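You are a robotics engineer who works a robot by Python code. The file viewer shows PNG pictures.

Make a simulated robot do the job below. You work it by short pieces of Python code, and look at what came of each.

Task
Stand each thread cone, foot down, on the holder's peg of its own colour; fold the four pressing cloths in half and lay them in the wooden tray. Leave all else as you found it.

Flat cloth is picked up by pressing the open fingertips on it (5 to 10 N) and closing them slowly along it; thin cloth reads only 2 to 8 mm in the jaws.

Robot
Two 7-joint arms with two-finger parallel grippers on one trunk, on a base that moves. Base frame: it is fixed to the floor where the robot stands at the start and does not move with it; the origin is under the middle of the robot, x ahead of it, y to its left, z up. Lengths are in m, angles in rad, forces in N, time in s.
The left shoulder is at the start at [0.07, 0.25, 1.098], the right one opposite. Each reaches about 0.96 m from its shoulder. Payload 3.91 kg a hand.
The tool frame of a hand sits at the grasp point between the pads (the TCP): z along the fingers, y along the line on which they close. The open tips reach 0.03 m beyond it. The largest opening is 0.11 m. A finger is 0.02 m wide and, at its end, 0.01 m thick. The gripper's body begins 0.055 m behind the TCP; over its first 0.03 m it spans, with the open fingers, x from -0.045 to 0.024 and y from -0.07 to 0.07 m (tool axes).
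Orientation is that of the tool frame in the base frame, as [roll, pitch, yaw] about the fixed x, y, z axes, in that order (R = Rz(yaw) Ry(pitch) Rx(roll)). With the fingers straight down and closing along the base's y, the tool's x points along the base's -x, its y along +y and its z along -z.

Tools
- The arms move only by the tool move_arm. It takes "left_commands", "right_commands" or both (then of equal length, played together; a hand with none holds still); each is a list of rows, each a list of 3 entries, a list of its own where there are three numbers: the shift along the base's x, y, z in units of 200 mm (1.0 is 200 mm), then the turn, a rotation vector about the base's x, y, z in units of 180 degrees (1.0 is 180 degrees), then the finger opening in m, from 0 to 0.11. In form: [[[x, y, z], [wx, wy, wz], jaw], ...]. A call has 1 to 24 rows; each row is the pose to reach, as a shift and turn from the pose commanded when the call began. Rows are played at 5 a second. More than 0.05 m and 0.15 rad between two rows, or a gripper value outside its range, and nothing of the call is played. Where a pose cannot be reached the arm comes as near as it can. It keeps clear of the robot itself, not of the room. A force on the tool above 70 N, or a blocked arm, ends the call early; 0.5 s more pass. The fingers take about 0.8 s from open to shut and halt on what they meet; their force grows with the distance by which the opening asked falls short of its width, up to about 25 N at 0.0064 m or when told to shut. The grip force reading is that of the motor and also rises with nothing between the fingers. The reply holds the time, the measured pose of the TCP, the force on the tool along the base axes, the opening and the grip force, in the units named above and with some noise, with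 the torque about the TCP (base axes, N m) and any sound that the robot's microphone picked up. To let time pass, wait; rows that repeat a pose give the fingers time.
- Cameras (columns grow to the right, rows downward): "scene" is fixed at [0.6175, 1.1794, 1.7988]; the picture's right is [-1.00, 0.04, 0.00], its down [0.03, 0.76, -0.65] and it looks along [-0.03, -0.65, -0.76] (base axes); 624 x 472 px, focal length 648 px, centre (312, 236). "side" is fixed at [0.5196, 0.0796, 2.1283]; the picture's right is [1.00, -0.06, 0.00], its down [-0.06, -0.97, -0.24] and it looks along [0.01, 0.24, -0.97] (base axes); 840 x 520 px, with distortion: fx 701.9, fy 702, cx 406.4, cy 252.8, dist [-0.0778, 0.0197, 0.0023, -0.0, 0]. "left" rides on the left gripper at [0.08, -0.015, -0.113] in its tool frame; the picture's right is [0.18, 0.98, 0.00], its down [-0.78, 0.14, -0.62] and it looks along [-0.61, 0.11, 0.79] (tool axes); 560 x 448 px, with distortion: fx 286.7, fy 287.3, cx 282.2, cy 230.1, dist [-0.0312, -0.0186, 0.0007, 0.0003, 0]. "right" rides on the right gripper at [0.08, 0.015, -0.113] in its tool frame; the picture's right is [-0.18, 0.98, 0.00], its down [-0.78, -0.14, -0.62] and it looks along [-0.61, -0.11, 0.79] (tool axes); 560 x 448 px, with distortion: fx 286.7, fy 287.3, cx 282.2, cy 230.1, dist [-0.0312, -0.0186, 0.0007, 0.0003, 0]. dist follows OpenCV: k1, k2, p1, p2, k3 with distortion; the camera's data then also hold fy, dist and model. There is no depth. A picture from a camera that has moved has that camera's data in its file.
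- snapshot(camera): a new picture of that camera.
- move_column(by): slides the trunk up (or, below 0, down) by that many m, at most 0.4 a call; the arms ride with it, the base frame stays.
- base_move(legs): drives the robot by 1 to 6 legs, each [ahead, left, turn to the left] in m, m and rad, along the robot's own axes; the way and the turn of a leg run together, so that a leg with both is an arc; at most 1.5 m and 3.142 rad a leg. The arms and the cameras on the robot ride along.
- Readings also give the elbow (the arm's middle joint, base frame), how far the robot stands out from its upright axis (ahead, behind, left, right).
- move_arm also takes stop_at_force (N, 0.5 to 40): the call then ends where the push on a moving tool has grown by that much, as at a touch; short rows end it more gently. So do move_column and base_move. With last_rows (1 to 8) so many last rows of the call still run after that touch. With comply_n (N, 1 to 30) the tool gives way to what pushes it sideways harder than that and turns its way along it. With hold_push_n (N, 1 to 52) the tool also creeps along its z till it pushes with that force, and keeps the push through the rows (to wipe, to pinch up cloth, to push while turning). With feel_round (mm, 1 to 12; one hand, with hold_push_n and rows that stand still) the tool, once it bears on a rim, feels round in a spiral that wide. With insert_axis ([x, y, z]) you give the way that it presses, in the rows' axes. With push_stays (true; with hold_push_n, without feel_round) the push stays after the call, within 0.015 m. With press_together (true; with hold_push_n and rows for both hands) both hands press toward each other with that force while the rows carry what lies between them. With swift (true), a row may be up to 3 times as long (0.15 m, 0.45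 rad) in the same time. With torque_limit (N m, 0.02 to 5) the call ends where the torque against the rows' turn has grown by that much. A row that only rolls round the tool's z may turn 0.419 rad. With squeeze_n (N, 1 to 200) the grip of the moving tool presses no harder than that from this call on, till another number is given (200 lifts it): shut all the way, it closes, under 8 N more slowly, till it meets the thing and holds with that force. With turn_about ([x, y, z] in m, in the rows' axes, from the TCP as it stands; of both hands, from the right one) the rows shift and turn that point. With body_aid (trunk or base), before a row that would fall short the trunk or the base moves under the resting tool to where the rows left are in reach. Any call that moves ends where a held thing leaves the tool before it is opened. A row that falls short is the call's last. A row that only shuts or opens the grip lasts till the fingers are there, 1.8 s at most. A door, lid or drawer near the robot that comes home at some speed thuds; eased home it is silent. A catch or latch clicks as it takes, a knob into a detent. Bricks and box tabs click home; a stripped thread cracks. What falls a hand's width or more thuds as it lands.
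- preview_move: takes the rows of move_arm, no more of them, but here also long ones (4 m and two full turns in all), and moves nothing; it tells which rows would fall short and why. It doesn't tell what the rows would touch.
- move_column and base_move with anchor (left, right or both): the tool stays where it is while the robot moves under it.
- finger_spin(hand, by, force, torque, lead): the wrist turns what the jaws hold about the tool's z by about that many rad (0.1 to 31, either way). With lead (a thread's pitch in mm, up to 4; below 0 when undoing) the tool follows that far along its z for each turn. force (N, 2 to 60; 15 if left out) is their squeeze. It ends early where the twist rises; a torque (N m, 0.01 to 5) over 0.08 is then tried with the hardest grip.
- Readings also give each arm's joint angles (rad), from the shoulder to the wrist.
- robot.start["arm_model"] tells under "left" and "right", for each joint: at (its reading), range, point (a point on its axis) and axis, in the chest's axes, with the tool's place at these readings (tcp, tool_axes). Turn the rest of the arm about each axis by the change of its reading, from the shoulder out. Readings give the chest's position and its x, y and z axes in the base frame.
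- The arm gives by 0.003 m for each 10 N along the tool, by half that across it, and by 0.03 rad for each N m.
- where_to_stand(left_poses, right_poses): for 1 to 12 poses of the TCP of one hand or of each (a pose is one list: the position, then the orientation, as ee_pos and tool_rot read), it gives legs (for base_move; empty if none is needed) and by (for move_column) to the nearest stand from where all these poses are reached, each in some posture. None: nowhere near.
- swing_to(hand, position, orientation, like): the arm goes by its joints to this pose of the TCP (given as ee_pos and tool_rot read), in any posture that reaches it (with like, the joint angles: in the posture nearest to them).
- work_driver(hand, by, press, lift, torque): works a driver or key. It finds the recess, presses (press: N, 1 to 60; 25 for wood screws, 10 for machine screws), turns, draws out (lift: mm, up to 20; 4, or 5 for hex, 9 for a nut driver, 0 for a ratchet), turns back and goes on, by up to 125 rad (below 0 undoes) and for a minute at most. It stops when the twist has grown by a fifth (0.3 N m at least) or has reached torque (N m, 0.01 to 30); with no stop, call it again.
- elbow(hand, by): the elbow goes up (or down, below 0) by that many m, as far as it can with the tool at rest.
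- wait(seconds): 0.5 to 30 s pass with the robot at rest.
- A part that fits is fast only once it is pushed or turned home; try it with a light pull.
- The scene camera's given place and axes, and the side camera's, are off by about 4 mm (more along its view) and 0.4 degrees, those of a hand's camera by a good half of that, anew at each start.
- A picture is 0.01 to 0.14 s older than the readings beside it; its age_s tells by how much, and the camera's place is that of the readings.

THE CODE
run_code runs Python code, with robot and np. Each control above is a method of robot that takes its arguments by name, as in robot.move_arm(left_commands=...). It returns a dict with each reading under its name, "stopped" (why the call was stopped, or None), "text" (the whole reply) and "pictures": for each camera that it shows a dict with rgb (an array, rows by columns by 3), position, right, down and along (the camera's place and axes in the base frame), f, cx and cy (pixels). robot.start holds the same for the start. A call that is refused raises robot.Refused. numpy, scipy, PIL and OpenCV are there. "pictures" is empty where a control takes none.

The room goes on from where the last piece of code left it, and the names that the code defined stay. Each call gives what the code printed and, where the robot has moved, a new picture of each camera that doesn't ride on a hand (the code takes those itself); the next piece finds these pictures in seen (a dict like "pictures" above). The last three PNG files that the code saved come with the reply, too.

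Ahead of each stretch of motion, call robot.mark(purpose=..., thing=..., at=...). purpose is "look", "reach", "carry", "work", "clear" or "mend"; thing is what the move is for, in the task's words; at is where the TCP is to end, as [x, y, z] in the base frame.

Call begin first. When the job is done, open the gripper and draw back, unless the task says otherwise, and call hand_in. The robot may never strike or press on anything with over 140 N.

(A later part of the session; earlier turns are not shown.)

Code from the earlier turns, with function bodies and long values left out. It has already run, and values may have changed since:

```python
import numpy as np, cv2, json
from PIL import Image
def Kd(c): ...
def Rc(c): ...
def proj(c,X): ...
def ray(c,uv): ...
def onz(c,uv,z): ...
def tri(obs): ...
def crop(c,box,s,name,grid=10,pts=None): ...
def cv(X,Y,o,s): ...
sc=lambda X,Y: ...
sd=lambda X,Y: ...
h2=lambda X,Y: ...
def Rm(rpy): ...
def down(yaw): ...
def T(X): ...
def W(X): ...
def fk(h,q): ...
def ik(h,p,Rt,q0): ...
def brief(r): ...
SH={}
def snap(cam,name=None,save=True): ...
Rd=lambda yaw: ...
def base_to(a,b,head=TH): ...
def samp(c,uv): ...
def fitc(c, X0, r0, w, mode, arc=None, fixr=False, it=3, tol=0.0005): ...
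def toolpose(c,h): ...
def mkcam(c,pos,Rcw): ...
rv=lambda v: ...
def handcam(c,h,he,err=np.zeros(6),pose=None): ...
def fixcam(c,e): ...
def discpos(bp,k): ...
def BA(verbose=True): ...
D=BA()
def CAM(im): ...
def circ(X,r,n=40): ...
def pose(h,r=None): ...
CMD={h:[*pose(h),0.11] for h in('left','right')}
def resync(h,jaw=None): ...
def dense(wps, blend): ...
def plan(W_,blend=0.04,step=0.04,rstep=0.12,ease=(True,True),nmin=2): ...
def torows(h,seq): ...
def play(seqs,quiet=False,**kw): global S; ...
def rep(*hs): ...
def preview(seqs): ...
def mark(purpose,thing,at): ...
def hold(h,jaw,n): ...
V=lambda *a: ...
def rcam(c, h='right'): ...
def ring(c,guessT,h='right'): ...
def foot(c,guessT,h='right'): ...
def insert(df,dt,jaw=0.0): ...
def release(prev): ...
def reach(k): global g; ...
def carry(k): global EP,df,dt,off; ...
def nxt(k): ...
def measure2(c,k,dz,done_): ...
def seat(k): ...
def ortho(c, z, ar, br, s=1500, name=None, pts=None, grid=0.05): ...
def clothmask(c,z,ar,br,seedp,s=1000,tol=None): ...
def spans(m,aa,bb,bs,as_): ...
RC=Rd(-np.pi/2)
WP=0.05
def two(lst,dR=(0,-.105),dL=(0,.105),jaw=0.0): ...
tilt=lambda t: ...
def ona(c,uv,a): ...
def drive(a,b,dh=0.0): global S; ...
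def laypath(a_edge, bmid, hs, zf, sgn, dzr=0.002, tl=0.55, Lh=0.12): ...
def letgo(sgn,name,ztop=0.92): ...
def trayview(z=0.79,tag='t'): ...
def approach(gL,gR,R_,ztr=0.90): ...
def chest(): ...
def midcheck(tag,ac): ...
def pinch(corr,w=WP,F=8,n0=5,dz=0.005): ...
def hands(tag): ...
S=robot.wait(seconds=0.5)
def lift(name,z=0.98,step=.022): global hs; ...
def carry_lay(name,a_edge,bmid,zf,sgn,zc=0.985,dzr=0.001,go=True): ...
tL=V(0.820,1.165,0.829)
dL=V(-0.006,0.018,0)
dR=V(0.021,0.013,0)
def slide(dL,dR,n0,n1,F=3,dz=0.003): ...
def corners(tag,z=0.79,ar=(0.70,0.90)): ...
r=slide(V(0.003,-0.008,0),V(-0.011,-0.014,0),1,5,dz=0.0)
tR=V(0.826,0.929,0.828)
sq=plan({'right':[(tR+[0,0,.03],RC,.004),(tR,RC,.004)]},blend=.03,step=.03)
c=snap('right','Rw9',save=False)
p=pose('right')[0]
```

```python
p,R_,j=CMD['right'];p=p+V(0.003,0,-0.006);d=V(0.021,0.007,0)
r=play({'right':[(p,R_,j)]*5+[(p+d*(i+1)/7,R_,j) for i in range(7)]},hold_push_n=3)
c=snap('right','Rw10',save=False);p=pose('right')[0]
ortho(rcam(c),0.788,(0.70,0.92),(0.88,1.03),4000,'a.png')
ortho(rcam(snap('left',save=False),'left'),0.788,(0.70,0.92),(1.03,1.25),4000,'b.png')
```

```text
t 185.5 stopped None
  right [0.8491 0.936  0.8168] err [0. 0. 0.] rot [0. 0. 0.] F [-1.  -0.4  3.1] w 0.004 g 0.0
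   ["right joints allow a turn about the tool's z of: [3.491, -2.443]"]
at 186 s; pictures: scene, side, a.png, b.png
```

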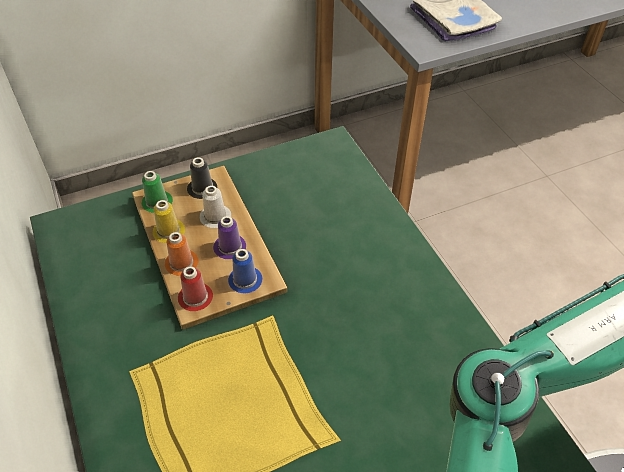

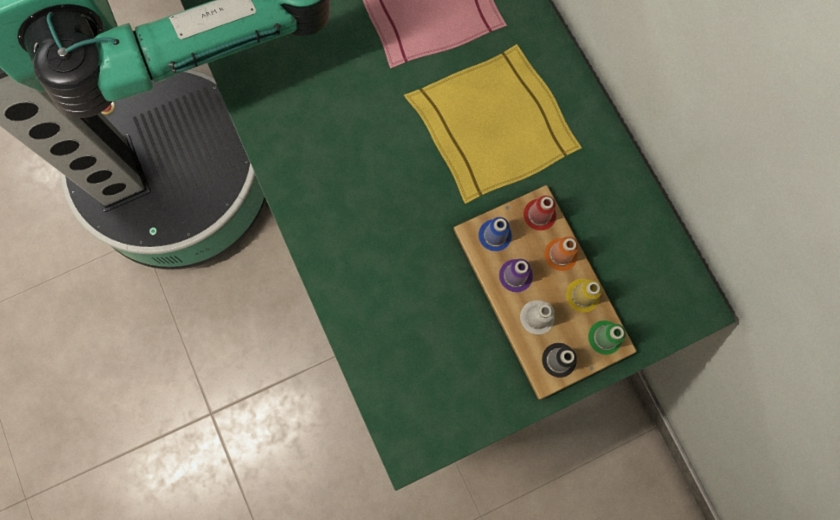

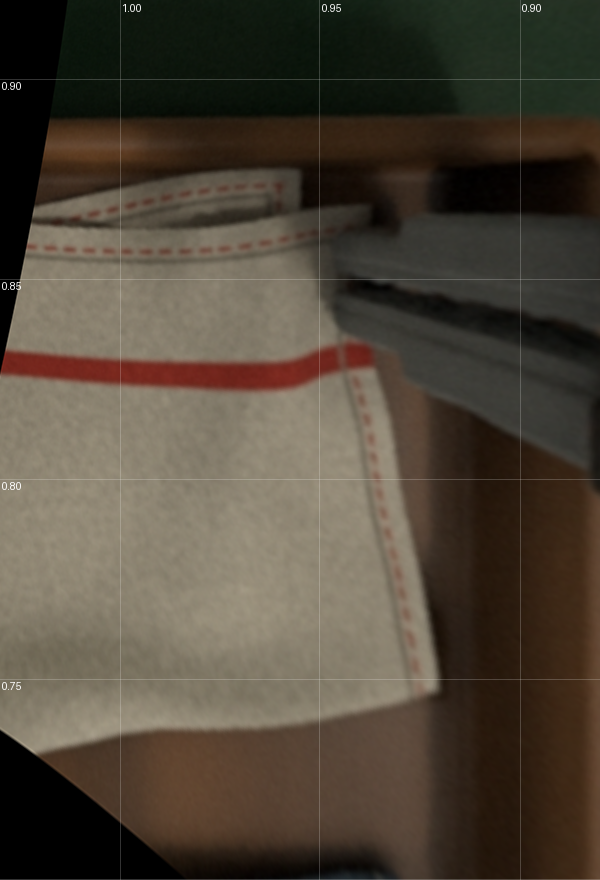

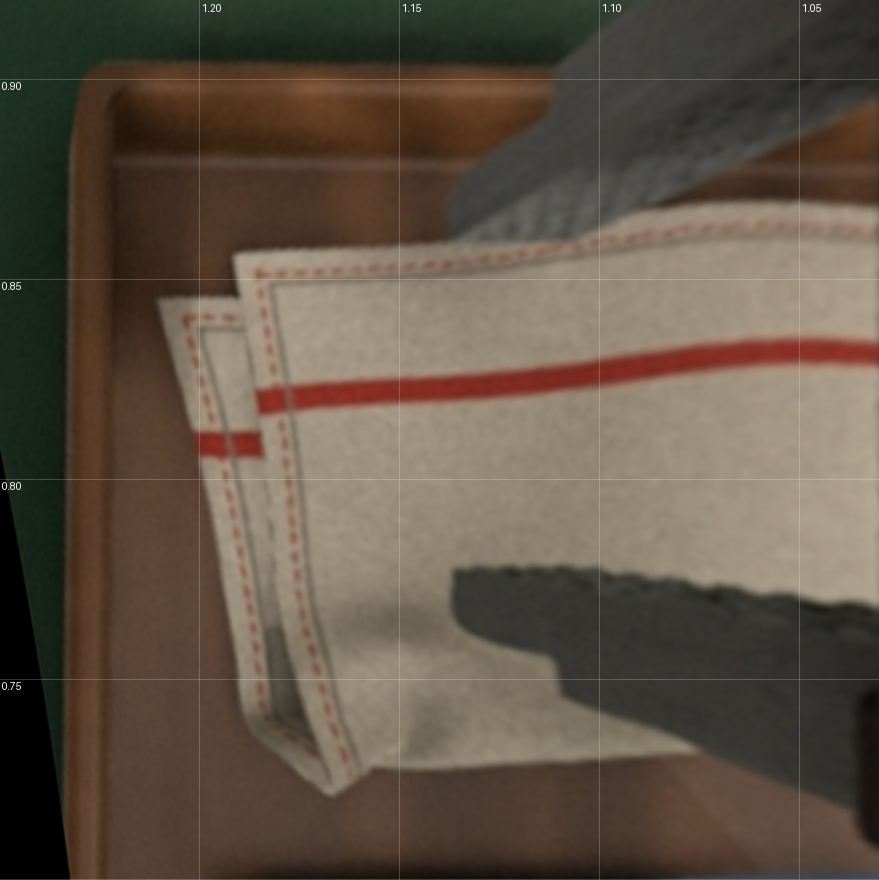

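```python
sq=plan({'right':[(CMD['right'][0]+[0,0,.03],RC,.004),(V(0.83,0.945,0.90),RC,WP)]},blend=.02,step=.035)
mark('clear','white pressing cloth',sq['right'][-1][0]);play(sq)
trayview(tag='w11')
ortho(rcam(SH['Rw11']),0.782,(0.75,1.12),(0.7,0.92),2000,'a.png')
```

```text
t 186.9 stopped None
  right [0.8306 0.9451 0.8997] err [ 0.6  0.1 -0.3] rot [ 0.005 -0.005 -0.   ] F [-0.1  0.1 -0.1] w 0.0502 g 0.1
   ["right joints allow a turn about the tool's z of: [3.491, -2.443]"]
at 187 s; pictures: scene, side, hands.png, tray.png, a.png
```

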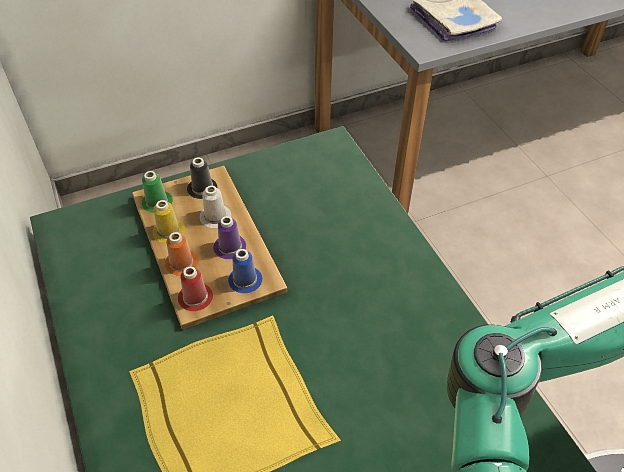

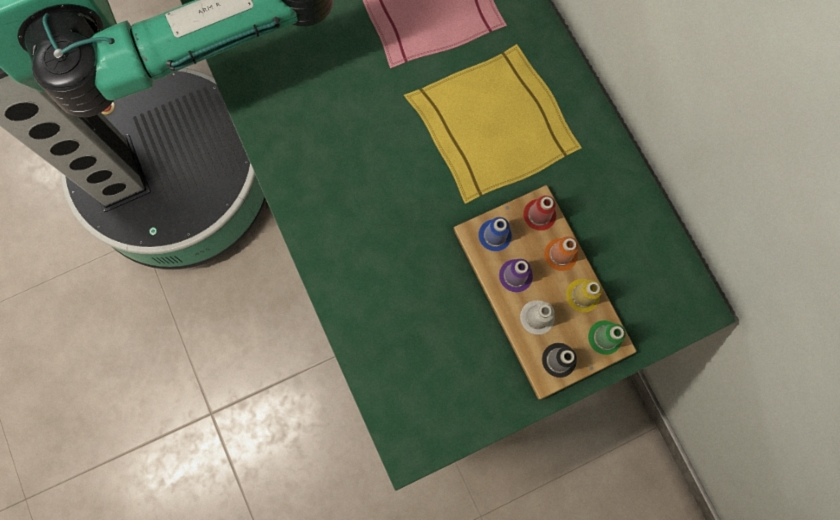

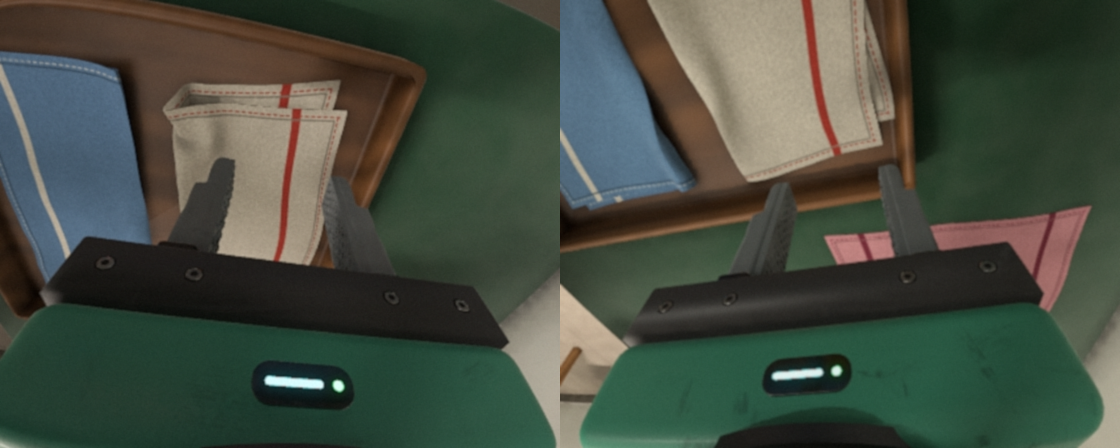

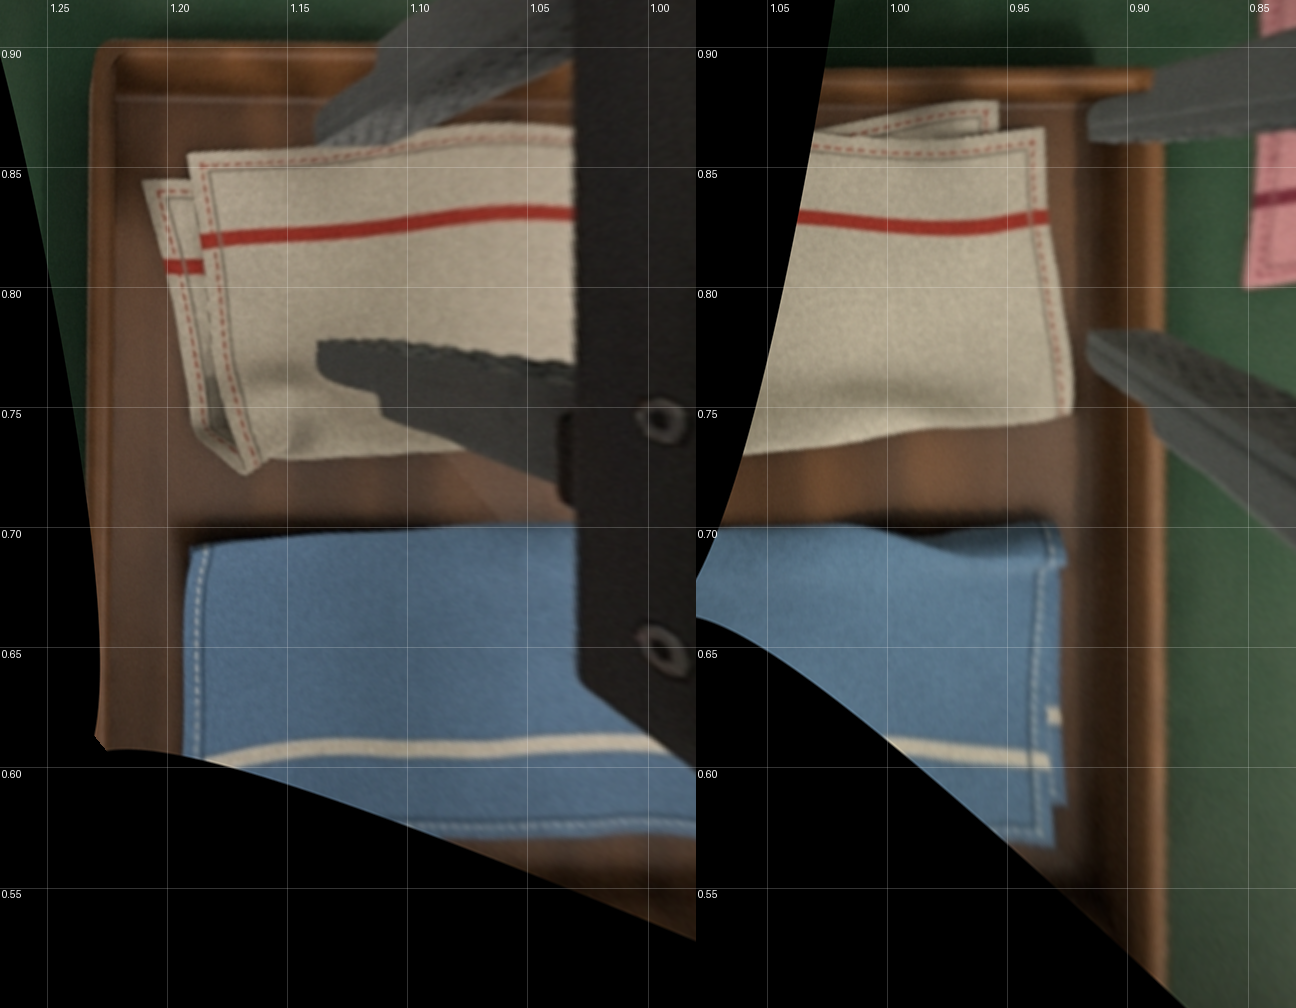

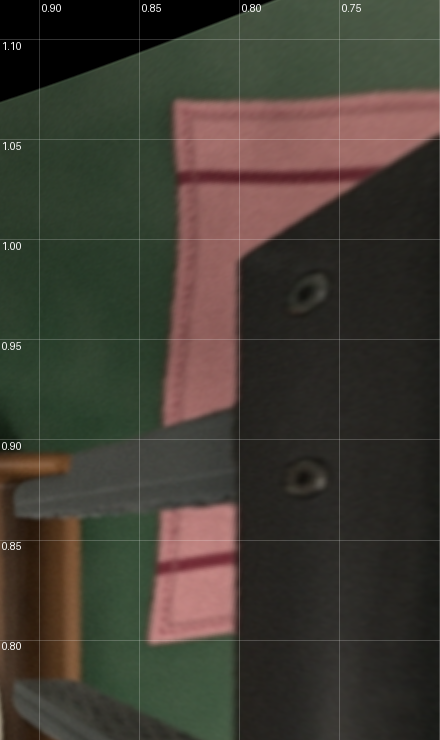

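```python
cs=fixcam(seen['side'],D['side']);cn=fixcam(seen['scene'],D['scene'])
ortho(cs,0.781,(0.76,1.11),(0.19,0.72),2400,'b.png',grid=0.02)
def maskcorners(m,aa,bb):
    I,J=np.nonzero(m);Pp=np.c_[aa[I],bb[J]]
    return {n_:Pp[(Pp@np.array(d_)).argmax()] for n_,d_ in(('nr',(-1,-1)),('fr',(1,-1)),('nl',(-1,1)),('fl',(1,1)))}
for nm,c in(('side',cs),('scene',cn)):
    m=clothmask(c,0.781,(0.77,1.12),(0.2,0.53),(0.93,0.36));print(nm,'yellow',maskcorners(*m));spans(*m,[.26,.365,.47],[.86,.93,1.0])
m=clothmask(cs,0.781,(0.77,1.12),(0.53,0.9),(0.9,0.6));print('pink',maskcorners(*m))
RP=Rd(-np.pi/2-0.032)
gR=V(0.926,0.597,0.820);gL=V(0.9325,0.801,0.820)
preview(approach(gL,gR,RP))
```

```text
side yellow {'nr': array([0.8025, 0.2265]), 'fr': array([1.0735, 0.2365]), 'nl': array([0.7905, 0.4985]), 'fl': array([1.0615, 0.5045])}
 b 0.260: a 0.8005..1.0725 mid 0.9365
 b 0.365: a 0.8005..1.0765 mid 0.9385
 b 0.470: a 0.7935..1.0655 mid 0.9295
 a 0.860: b 0.2285..0.4985 mid 0.3635
 a 0.930: b 0.2235..0.4995 mid 0.3615
 a 1.000: b 0.2275..0.4985 mid 0.3630
scene yellow {'nr': array([0.8025, 0.2285]), 'fr': array([1.0735, 0.2375]), 'nl': array([0.7915, 0.5005]), 'fl': array([1.0695, 0.4315])}
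 b 0.260: a 0.8015..1.0725 mid 0.9370
 b 0.365: a 0.8015..1.0765 mid 0.9390
 b 0.470: a 0.7955..0.9865 mid 0.8910
 a 0.860: b 0.2305..0.4985 mid 0.3645
 a 0.930: b 0.2255..0.4945 mid 0.3600
 a 1.000: b 0.2295..0.4635 mid 0.3465
pink {'nr': array([0.7915, 0.5645]), 'fr': array([1.0645, 0.5545]), 'nl': array([0.8045, 0.7455]), 'fl': array([1.0675, 0.6225])}
every row is in reach
at 187 s; pictures: scene, side, b.png
```

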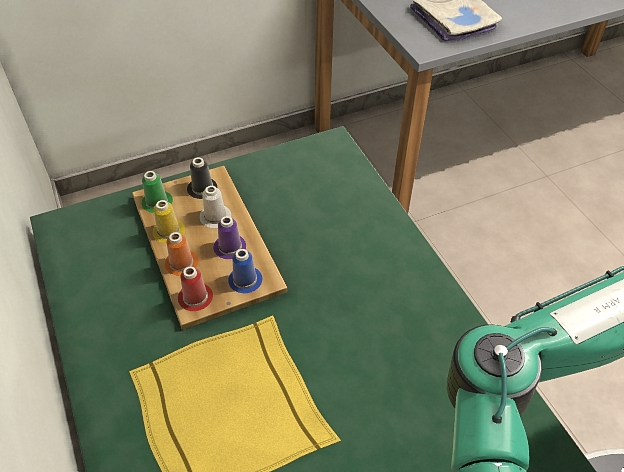

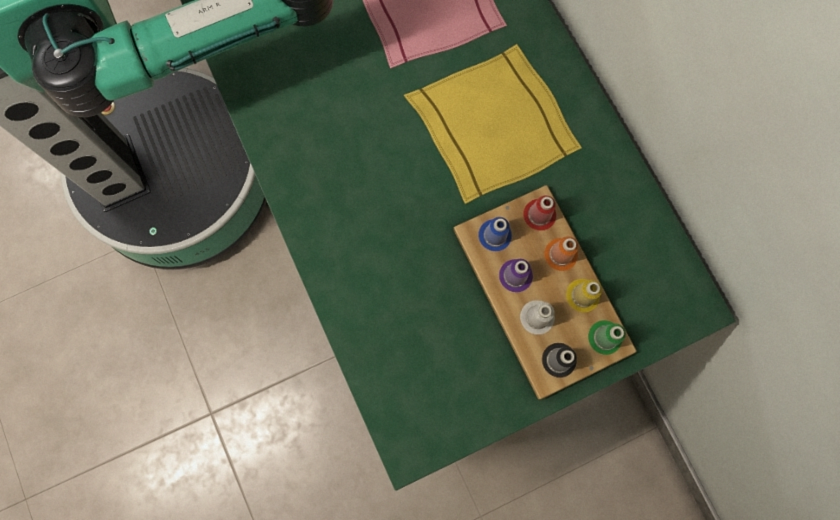

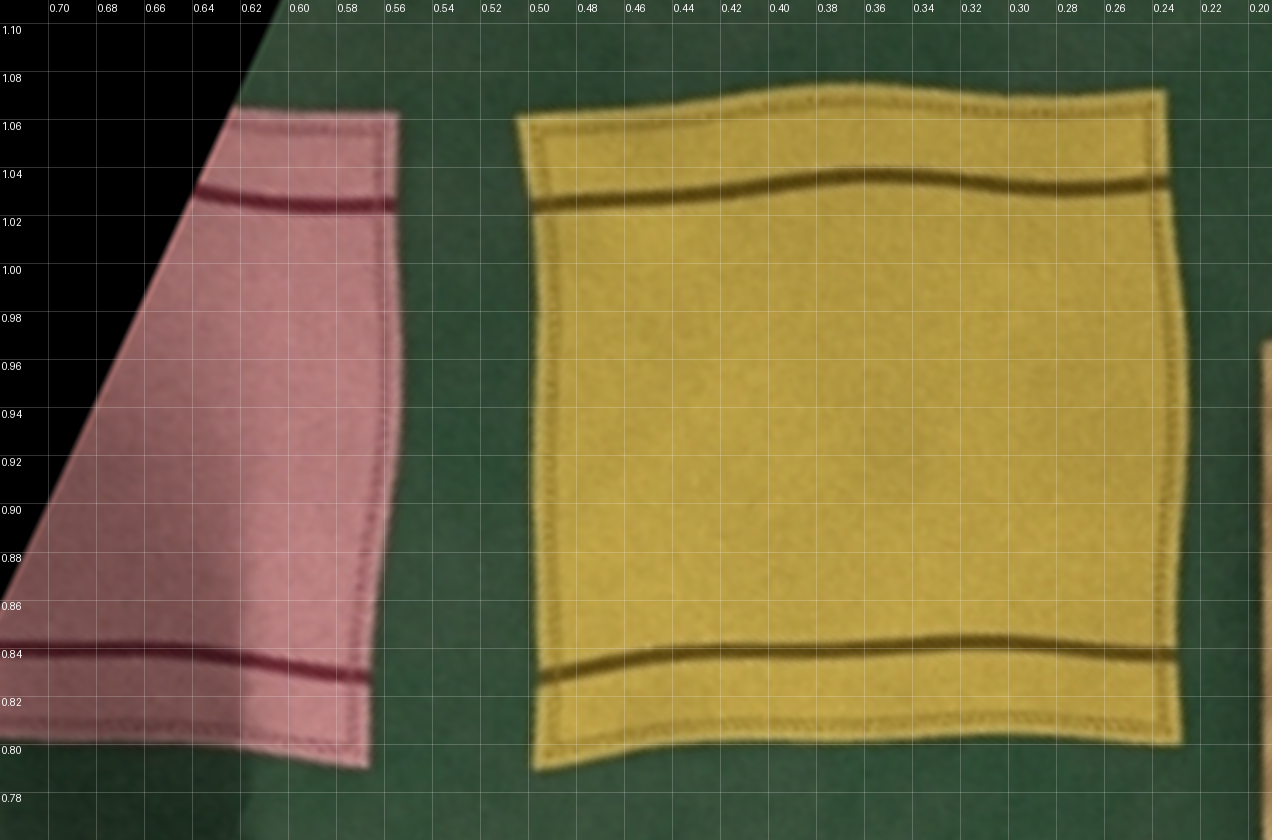

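```python
gR=V(0.926,0.593,0.820);gL=V(0.9315,0.795,0.820)
sq=approach(gL,gR,RP)
mark('reach','pink pressing cloth',gR);play(sq);print(S['left_joint angles'])
def cornercheck(tag,ac,z=0.7815):
    out={}
    ims=[]
    for h in('left','right'):
        c=snap(h,h[0].upper()+tag,save=False);cc=rcam(c,h);p=pose(h)[0]
        br=(p[1]-.07,p[1]+.08);ar=(ac-.17,ac+.17)
        cc_=cc
        res=[]
        for sg in(-1,1):
            sb=1 if h=='left' else -1
            b2=(p[1]-.01,p[1]+.065) if h=='left' else (p[1]-.055,p[1]+.03)
            a2=(ac+.085,ac+.165) if sg>0 else (ac-.165,ac-.085)
            m,aa,bb=clothmask(cc,z,a2,b2,(ac+sg*.10,p[1]+(.01 if h=='left' else .0)),s=2000)
            I,J=np.nonzero(m);Pp=np.c_[aa[I],bb[J]];res.append(Pp[(Pp@np.array([sg,sb])).argmax()])
        out[h]=np.array(res);print(h,'near',res[0],'far',res[1],'mid',np.mean(res,0),'tcp',p)
        ortho(cc,z,ar,br,2800,'a.png',pts=[p]+res);ims.append(Image.open('a.png').copy())
    I=Image.new('RGB',(ims[0].width+ims[1].width,ims[0].height));I.paste(ims[0],(0,0));I.paste(ims[1],(ims[0].width,0))
    import os;os.remove('a.png');I.save(tag+'.png');return out
cp0=cornercheck('p0',0.93)
```

```text
t 190.8 stopped None
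  left [0.9311 0.7954 0.8192] err [-0.4  0.4 -0.8] rot [ 0.002 -0.002  0.005] F [0.3 0.1 0. ] w 0.0504 g 0.0
  right [0.9264 0.5928 0.8196] err [ 0.4 -0.2 -0.4] rot [ 0.009 -0.003 -0.007] F [0.  0.1 0.1] w 0.0502 g 0.1
   ["left joints allow a turn about the tool's z of: [2.094, -3.84]", "right joints allow a turn about the tool's z of: [4.014, -1.92]"]
[1.47, -0.169, -1.679, 0.553, 1.59, -1.435, -0.867]
left near [0.8028 0.8371] far [1.0697 0.8216] mid [0.9363 0.8294] tcp [0.9311 0.7954 0.8192]
right near [0.7938 0.5745] far [1.0617 0.5645] mid [0.9278 0.5695] tcp [0.9264 0.5928 0.8196]
at 191 s; pictures: scene, side, p0.png
```

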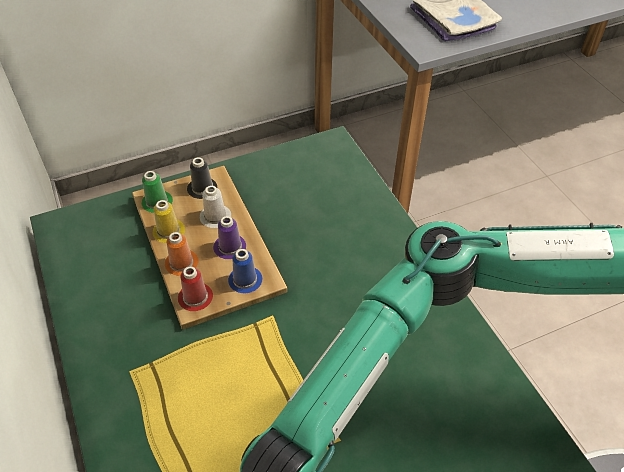

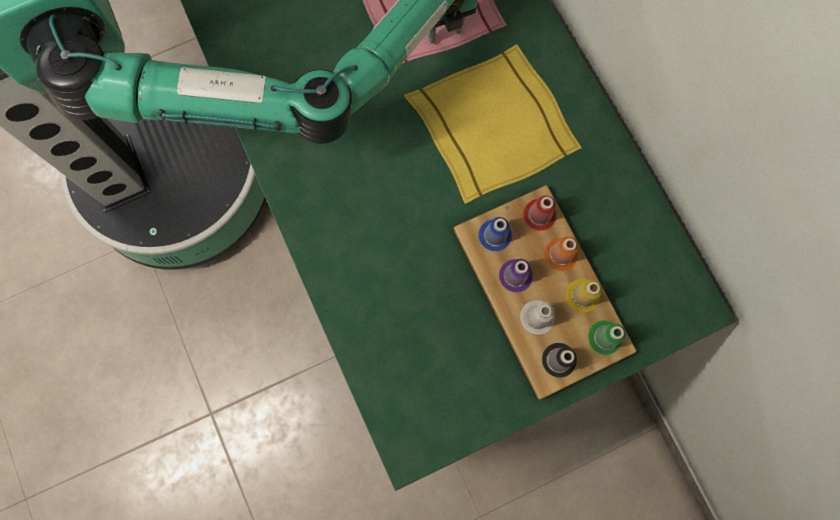

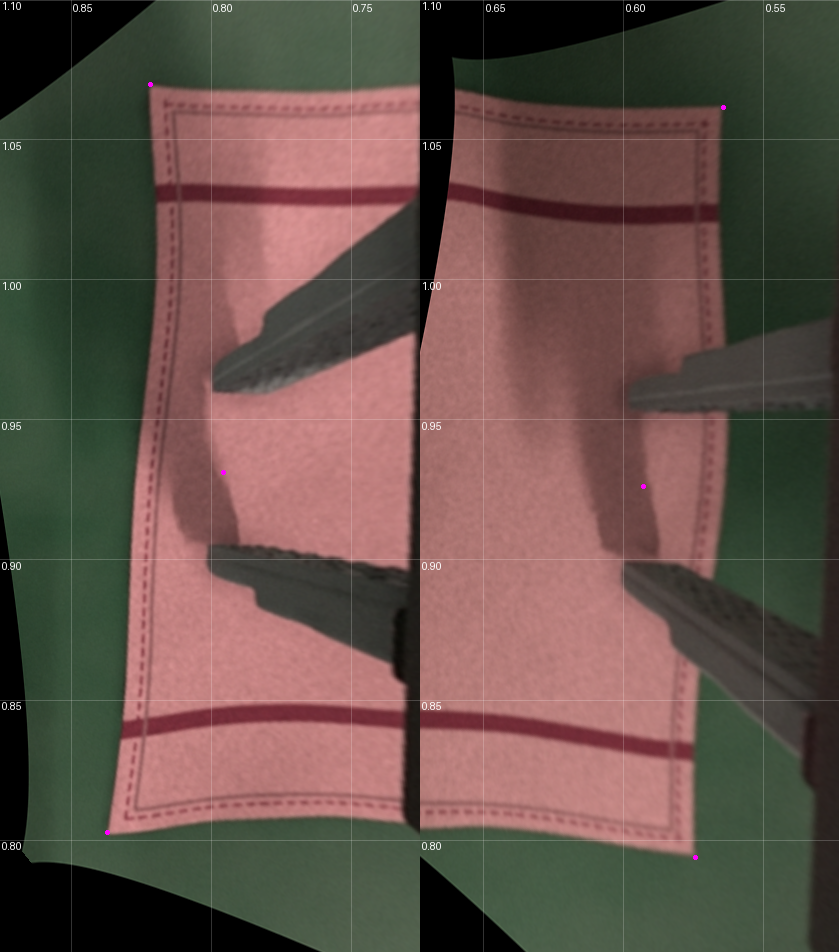

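```python
mark('work','pink pressing cloth',gR-[0,0,.008])
r=pinch({'left':(0.004,-0.003),'right':(-0.0005,0.005)},F=7)
hands('p1');cp1=cornercheck('p1b',0.93)
```

```text
t 194.6 stopped None
  left [0.9356 0.7929 0.8087] err [0. 0. 0.] rot [0. 0. 0.] F [1.  0.6 7.5] w 0.0022 g 25.1
  right [0.9268 0.5985 0.8099] err [0. 0. 0.] rot [0. 0. 0.] F [-1.   0.1  6.3] w 0.0022 g 25.5
   ["left joints allow a turn about the tool's z of: [1.92, -3.84]", "right joints allow a turn about the tool's z of: [4.014, -1.92]"]
['left_mean force: [-0.04, -0.14, 7.24]', 'right_mean force: [-1.43, -0.51, 7.12]']
left near [0.8163 0.8367] far [1.0542 0.8217] mid [0.9352 0.8292] tcp [0.9356 0.7929 0.8087]
right near [0.8113 0.5738] far [1.0453 0.5663] mid [0.9283 0.57  ] tcp [0.9268 0.5985 0.8099]
at 195 s; pictures: scene, side, hands.png, p1b.png
```

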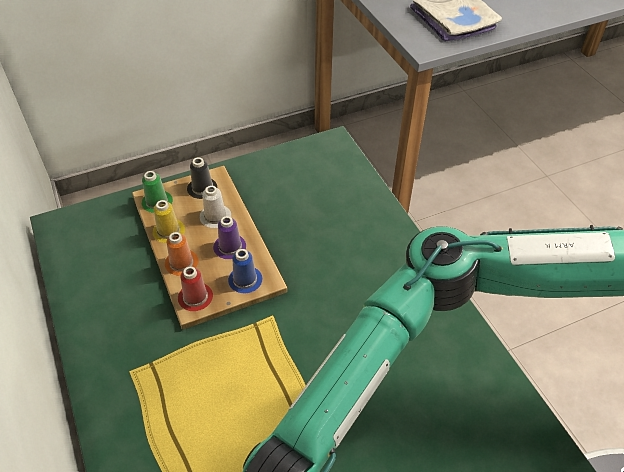

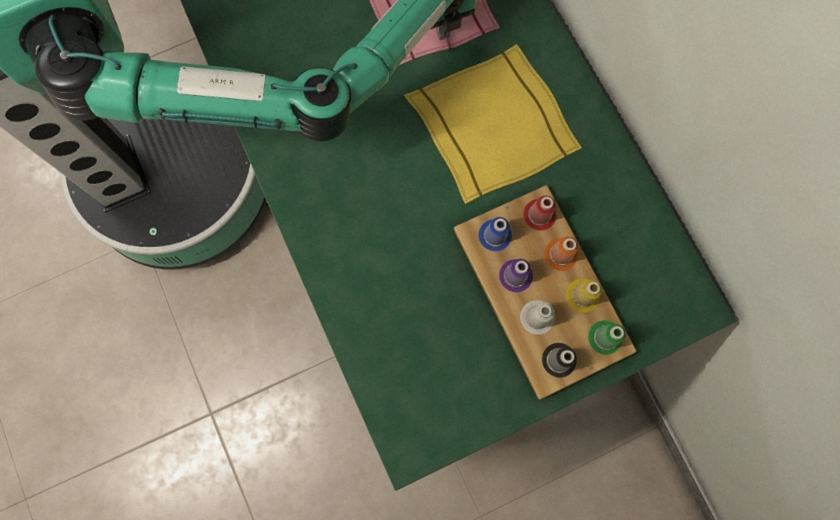

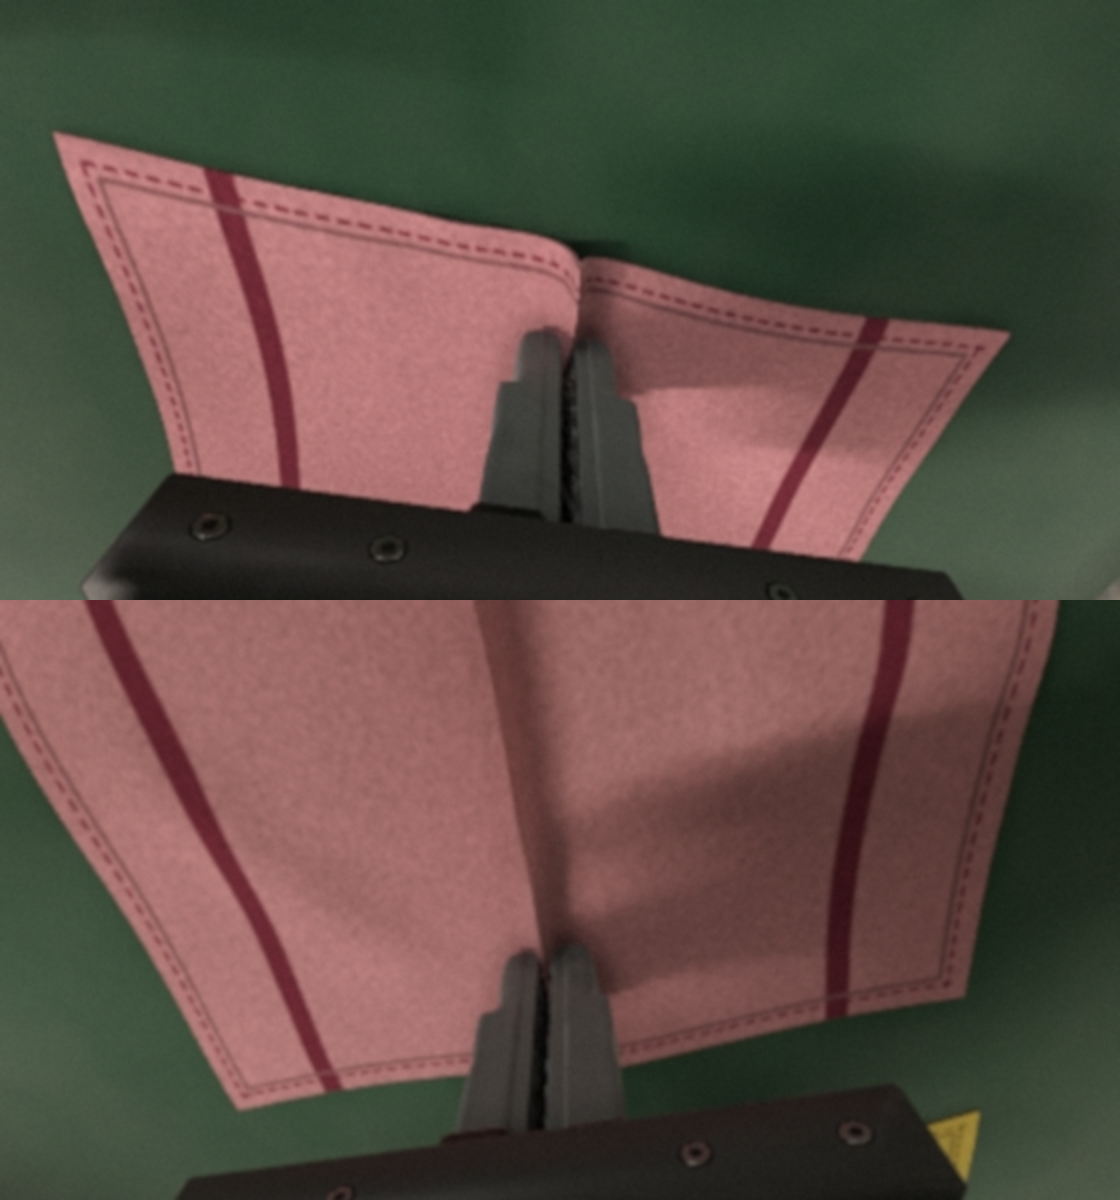

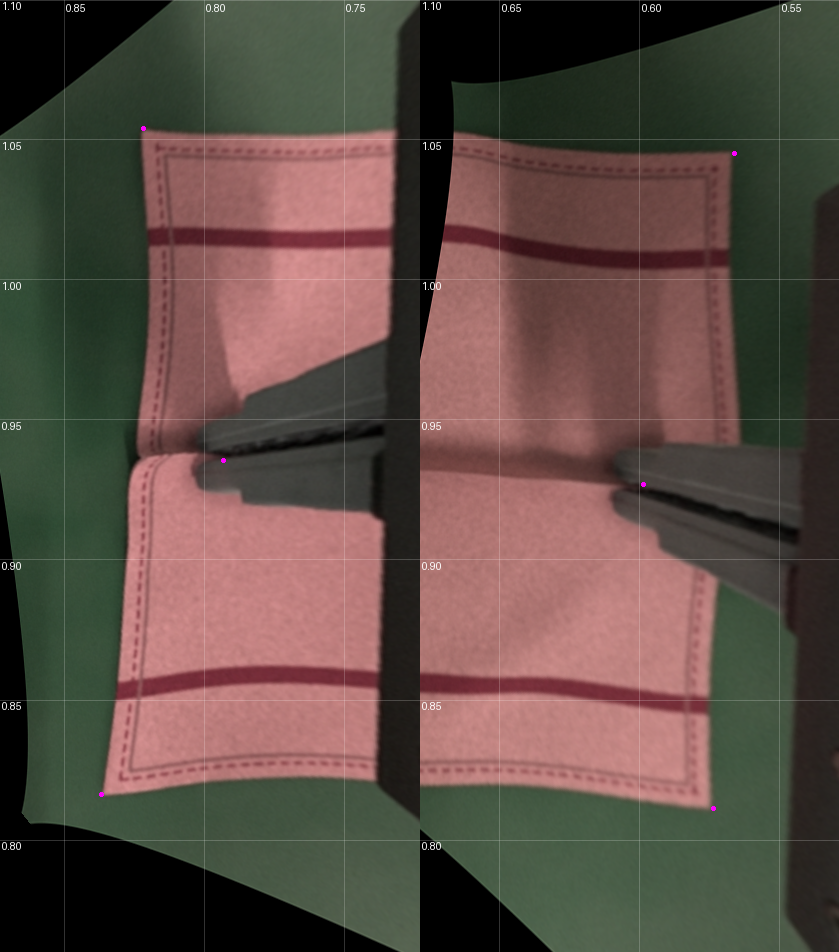

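```python
pl=CMD['left'][0].copy();pr=CMD['right'][0].copy();sp=np.linalg.norm((pl-pr)[:2]);mid=(pl+pr)/2;print(sp)
hs0=sp/2;hs=hs0+0.0025
wp=laypath(0.560,1.063,hs,0.792,+1,dzr=0.001)
w1={h:[(V(mid[0],mid[1]+sb*hs0,0.985+dz),RC,0.0)] for h,sb,dz in(('left',1,0),('right',-1,.001))}
s0=plan(w1,step=.024,ease=(True,False))
mark('work','pink pressing cloth',s0['right'][-1][0]);
s0=plan(w1,step=.024);play(s0)
hands('p2')
```

```text
0.1946164432929551
t 197.5 stopped None
  left [0.9312 0.7927 0.9816] err [ 0.  -0.3 -3.4] rot [-0.     0.002  0.002] F [ 0.   0.1 -0.4] w 0.0022 g 24.6
  right [0.9309 0.598  0.9816] err [-0.3 -0.4 -4.4] rot [ 0.002 -0.004  0.002] F [-0.1  0.3  0. ] w 0.0022 g 25.4
   ["left joints allow a turn about the tool's z of: [2.094, -3.84]", "right joints allow a turn about the tool's z of: [4.014, -1.92]"]
at 198 s; pictures: scene, side, hands.png
```

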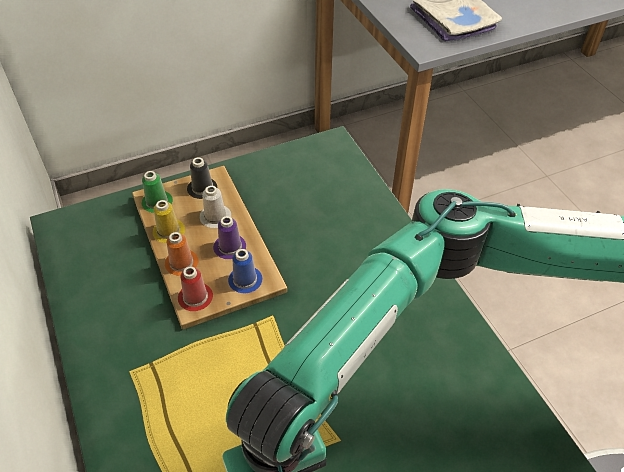

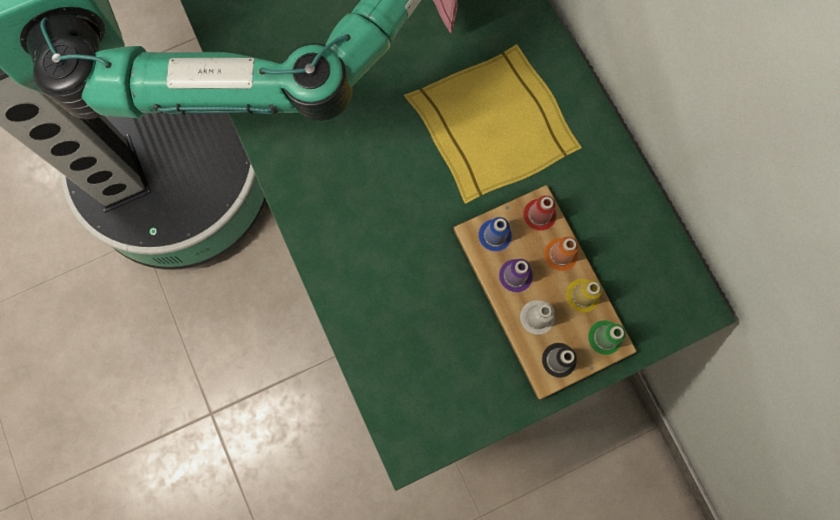

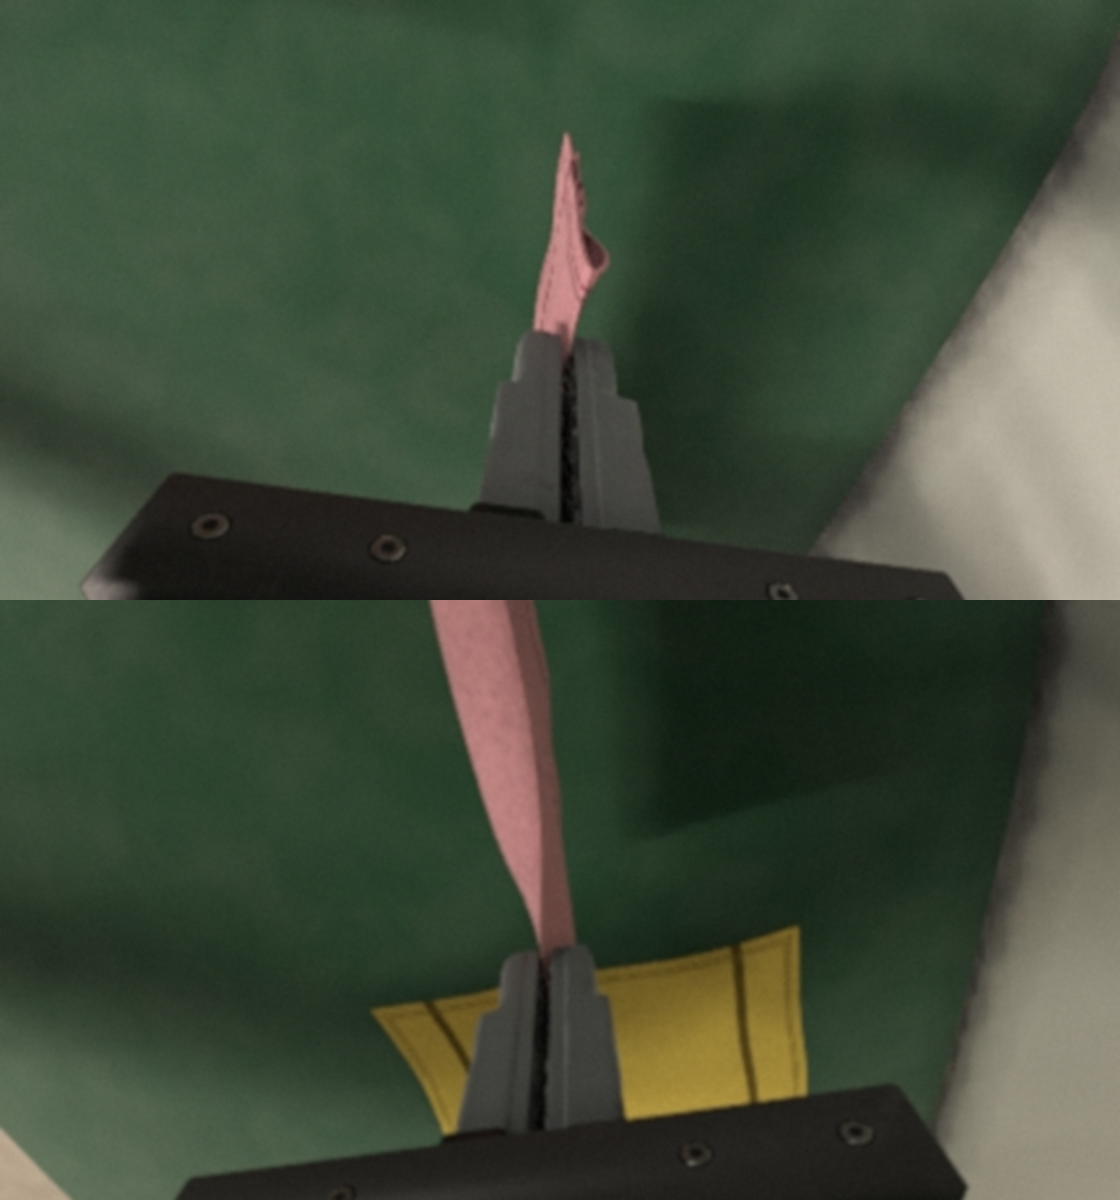

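```python
for h in CMD: resync(h)
def laypath(a_edge,bmid,hs,zf,sgn,dzr=0.002,tl=0.55,Lh=0.12):
    cur=[(-.014,Lh+.022,0),(-.005,Lh+.003,0),(.027,.103,.15),(.055,.081,.4),(.091,.043,.8),(.113,.018,1)]
    out={}
    for h,sb,dz in(('left',1,0),('right',-1,dzr)):
        w=[]
        for x,hh,f_ in cur:
            R_=tilt(-sgn*tl*f_);tip=V(a_edge+sgn*x,bmid+sb*hs,zf+hh+dz)
            w.append((tip-0.03*R_[:,2],R_,0.0))
        out[h]=w
    return out
def carry_to(name,wp,zc=0.985):
    first={h:[(V(*w[0][0][:2],w[0][0][2]+.010),RC,0.0)] for h,w in wp.items()}
    mid={h:[((CMD[h][0]+first[h][0][0])/2*V(1,1,0)+V(0,0,zc+.005),RC,0.0)]+first[h] for h in wp}
    s1=plan(mid,blend=.1,step=.032)
    pv=robot.preview_move(**{h+'_commands':torows(h,q[:24]) for h,q in s1.items()})['text'];print(len(s1['left']),pv)
    assert 'every row' in pv
    mark('carry',name,wp['right'][-1][0]);return play(s1)
hs=hs0+0.0025
wp=laypath(0.577,1.063,hs,0.791,+1,dzr=0.001)
carry_to('pink pressing cloth',wp);hands('p3')
```

```text
19 every row is in reach
t 202.7 stopped None
  left [0.5624 1.1624 0.9724] err [-0.6 -0.4 -0.6] rot [0.002 0.004 0.002] F [-0.  -0.1 -0.3] w 0.0022 g 25.3
  right [0.5629 0.963  0.9747] err [-0.1 -0.2  0.7] rot [-0.004  0.005  0.001] F [-0.3  0.4 -0.1] w 0.0022 g 24.2
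   ["left joints allow a turn about the tool's z of: [2.443, -3.316]", "right joints allow a turn about the tool's z of: [3.491, -3.142]"]
at 203 s; pictures: scene, side, hands.png
```

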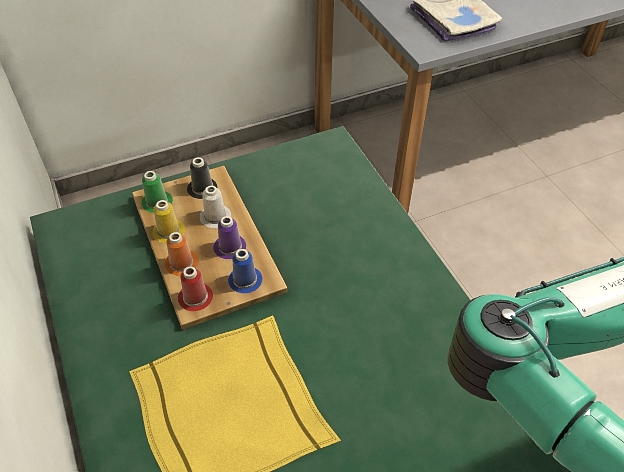

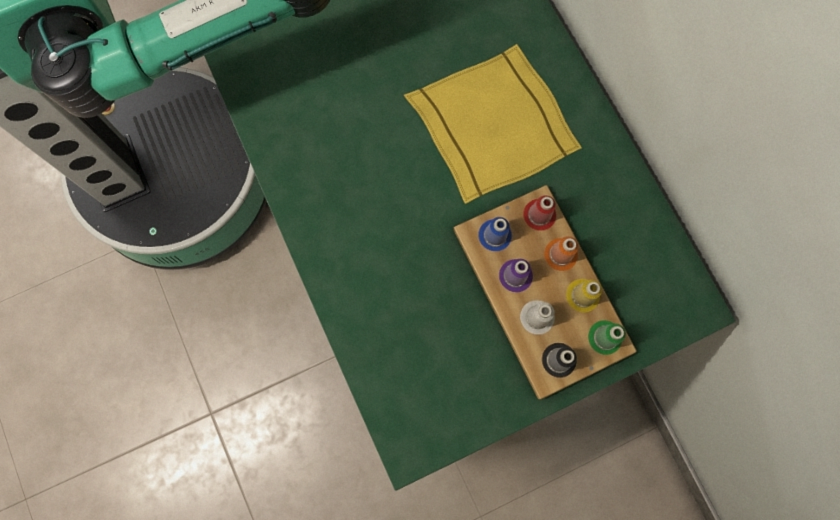

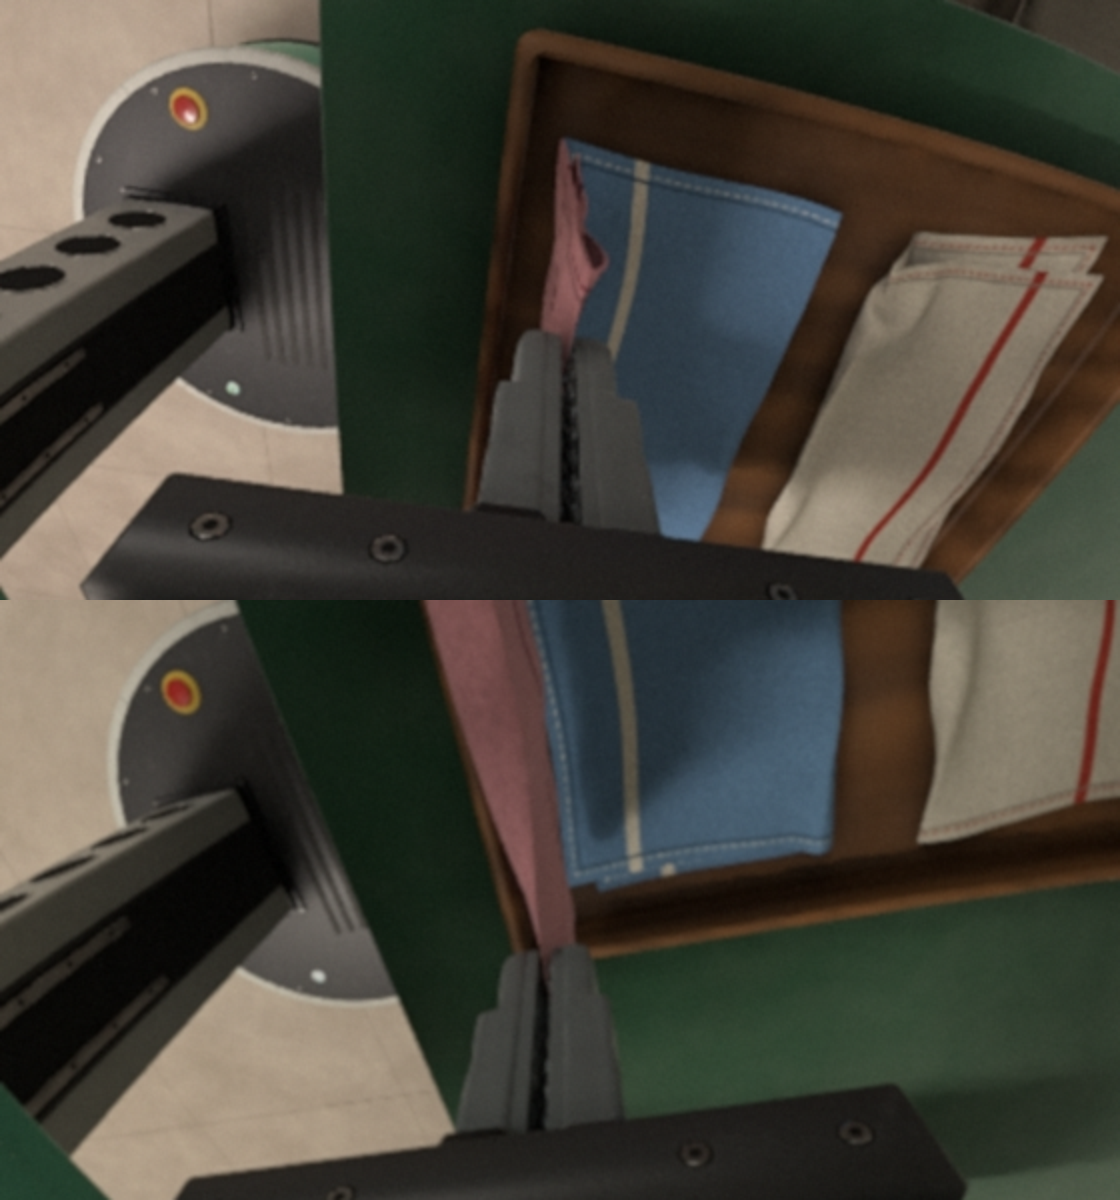

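```python
hs=hs0+0.0033
wp=laypath(0.578,1.062,hs,0.791,+1,dzr=0.001)
s2=plan({h:w[1:] for h,w in wp.items()},blend=.015,step=.018,rstep=.08)
play(s2);hands('p4')
ortho(rcam(SH['Lp4'],'left'),0.793,(0.50,0.76),(1.08,1.26),3500,'a.png');ortho(rcam(SH['Rp4'],'right'),0.793,(0.50,0.76),(0.87,1.06),3500,'b.png')
```

```text
t 206.4 stopped None
  left [0.7061 1.1621 0.8346] err [-0.6 -0.5  0. ] rot [-0.     0.002  0.   ] F [ 0.2 -2.2 -0.2] w 0.0022 g 24.3
  right [0.7057 0.9619 0.8357] err [-1.   0.5  0.1] rot [-0.002  0.004  0.003] F [-0.1  2.6  1.4] w 0.0022 g 25.4
   ["left joints allow a turn about the tool's z of: [2.094, -3.84]", "right joints allow a turn about the tool's z of: [3.84, -2.618]"]
at 206 s; pictures: scene, side, hands.png, a.png, b.png
```

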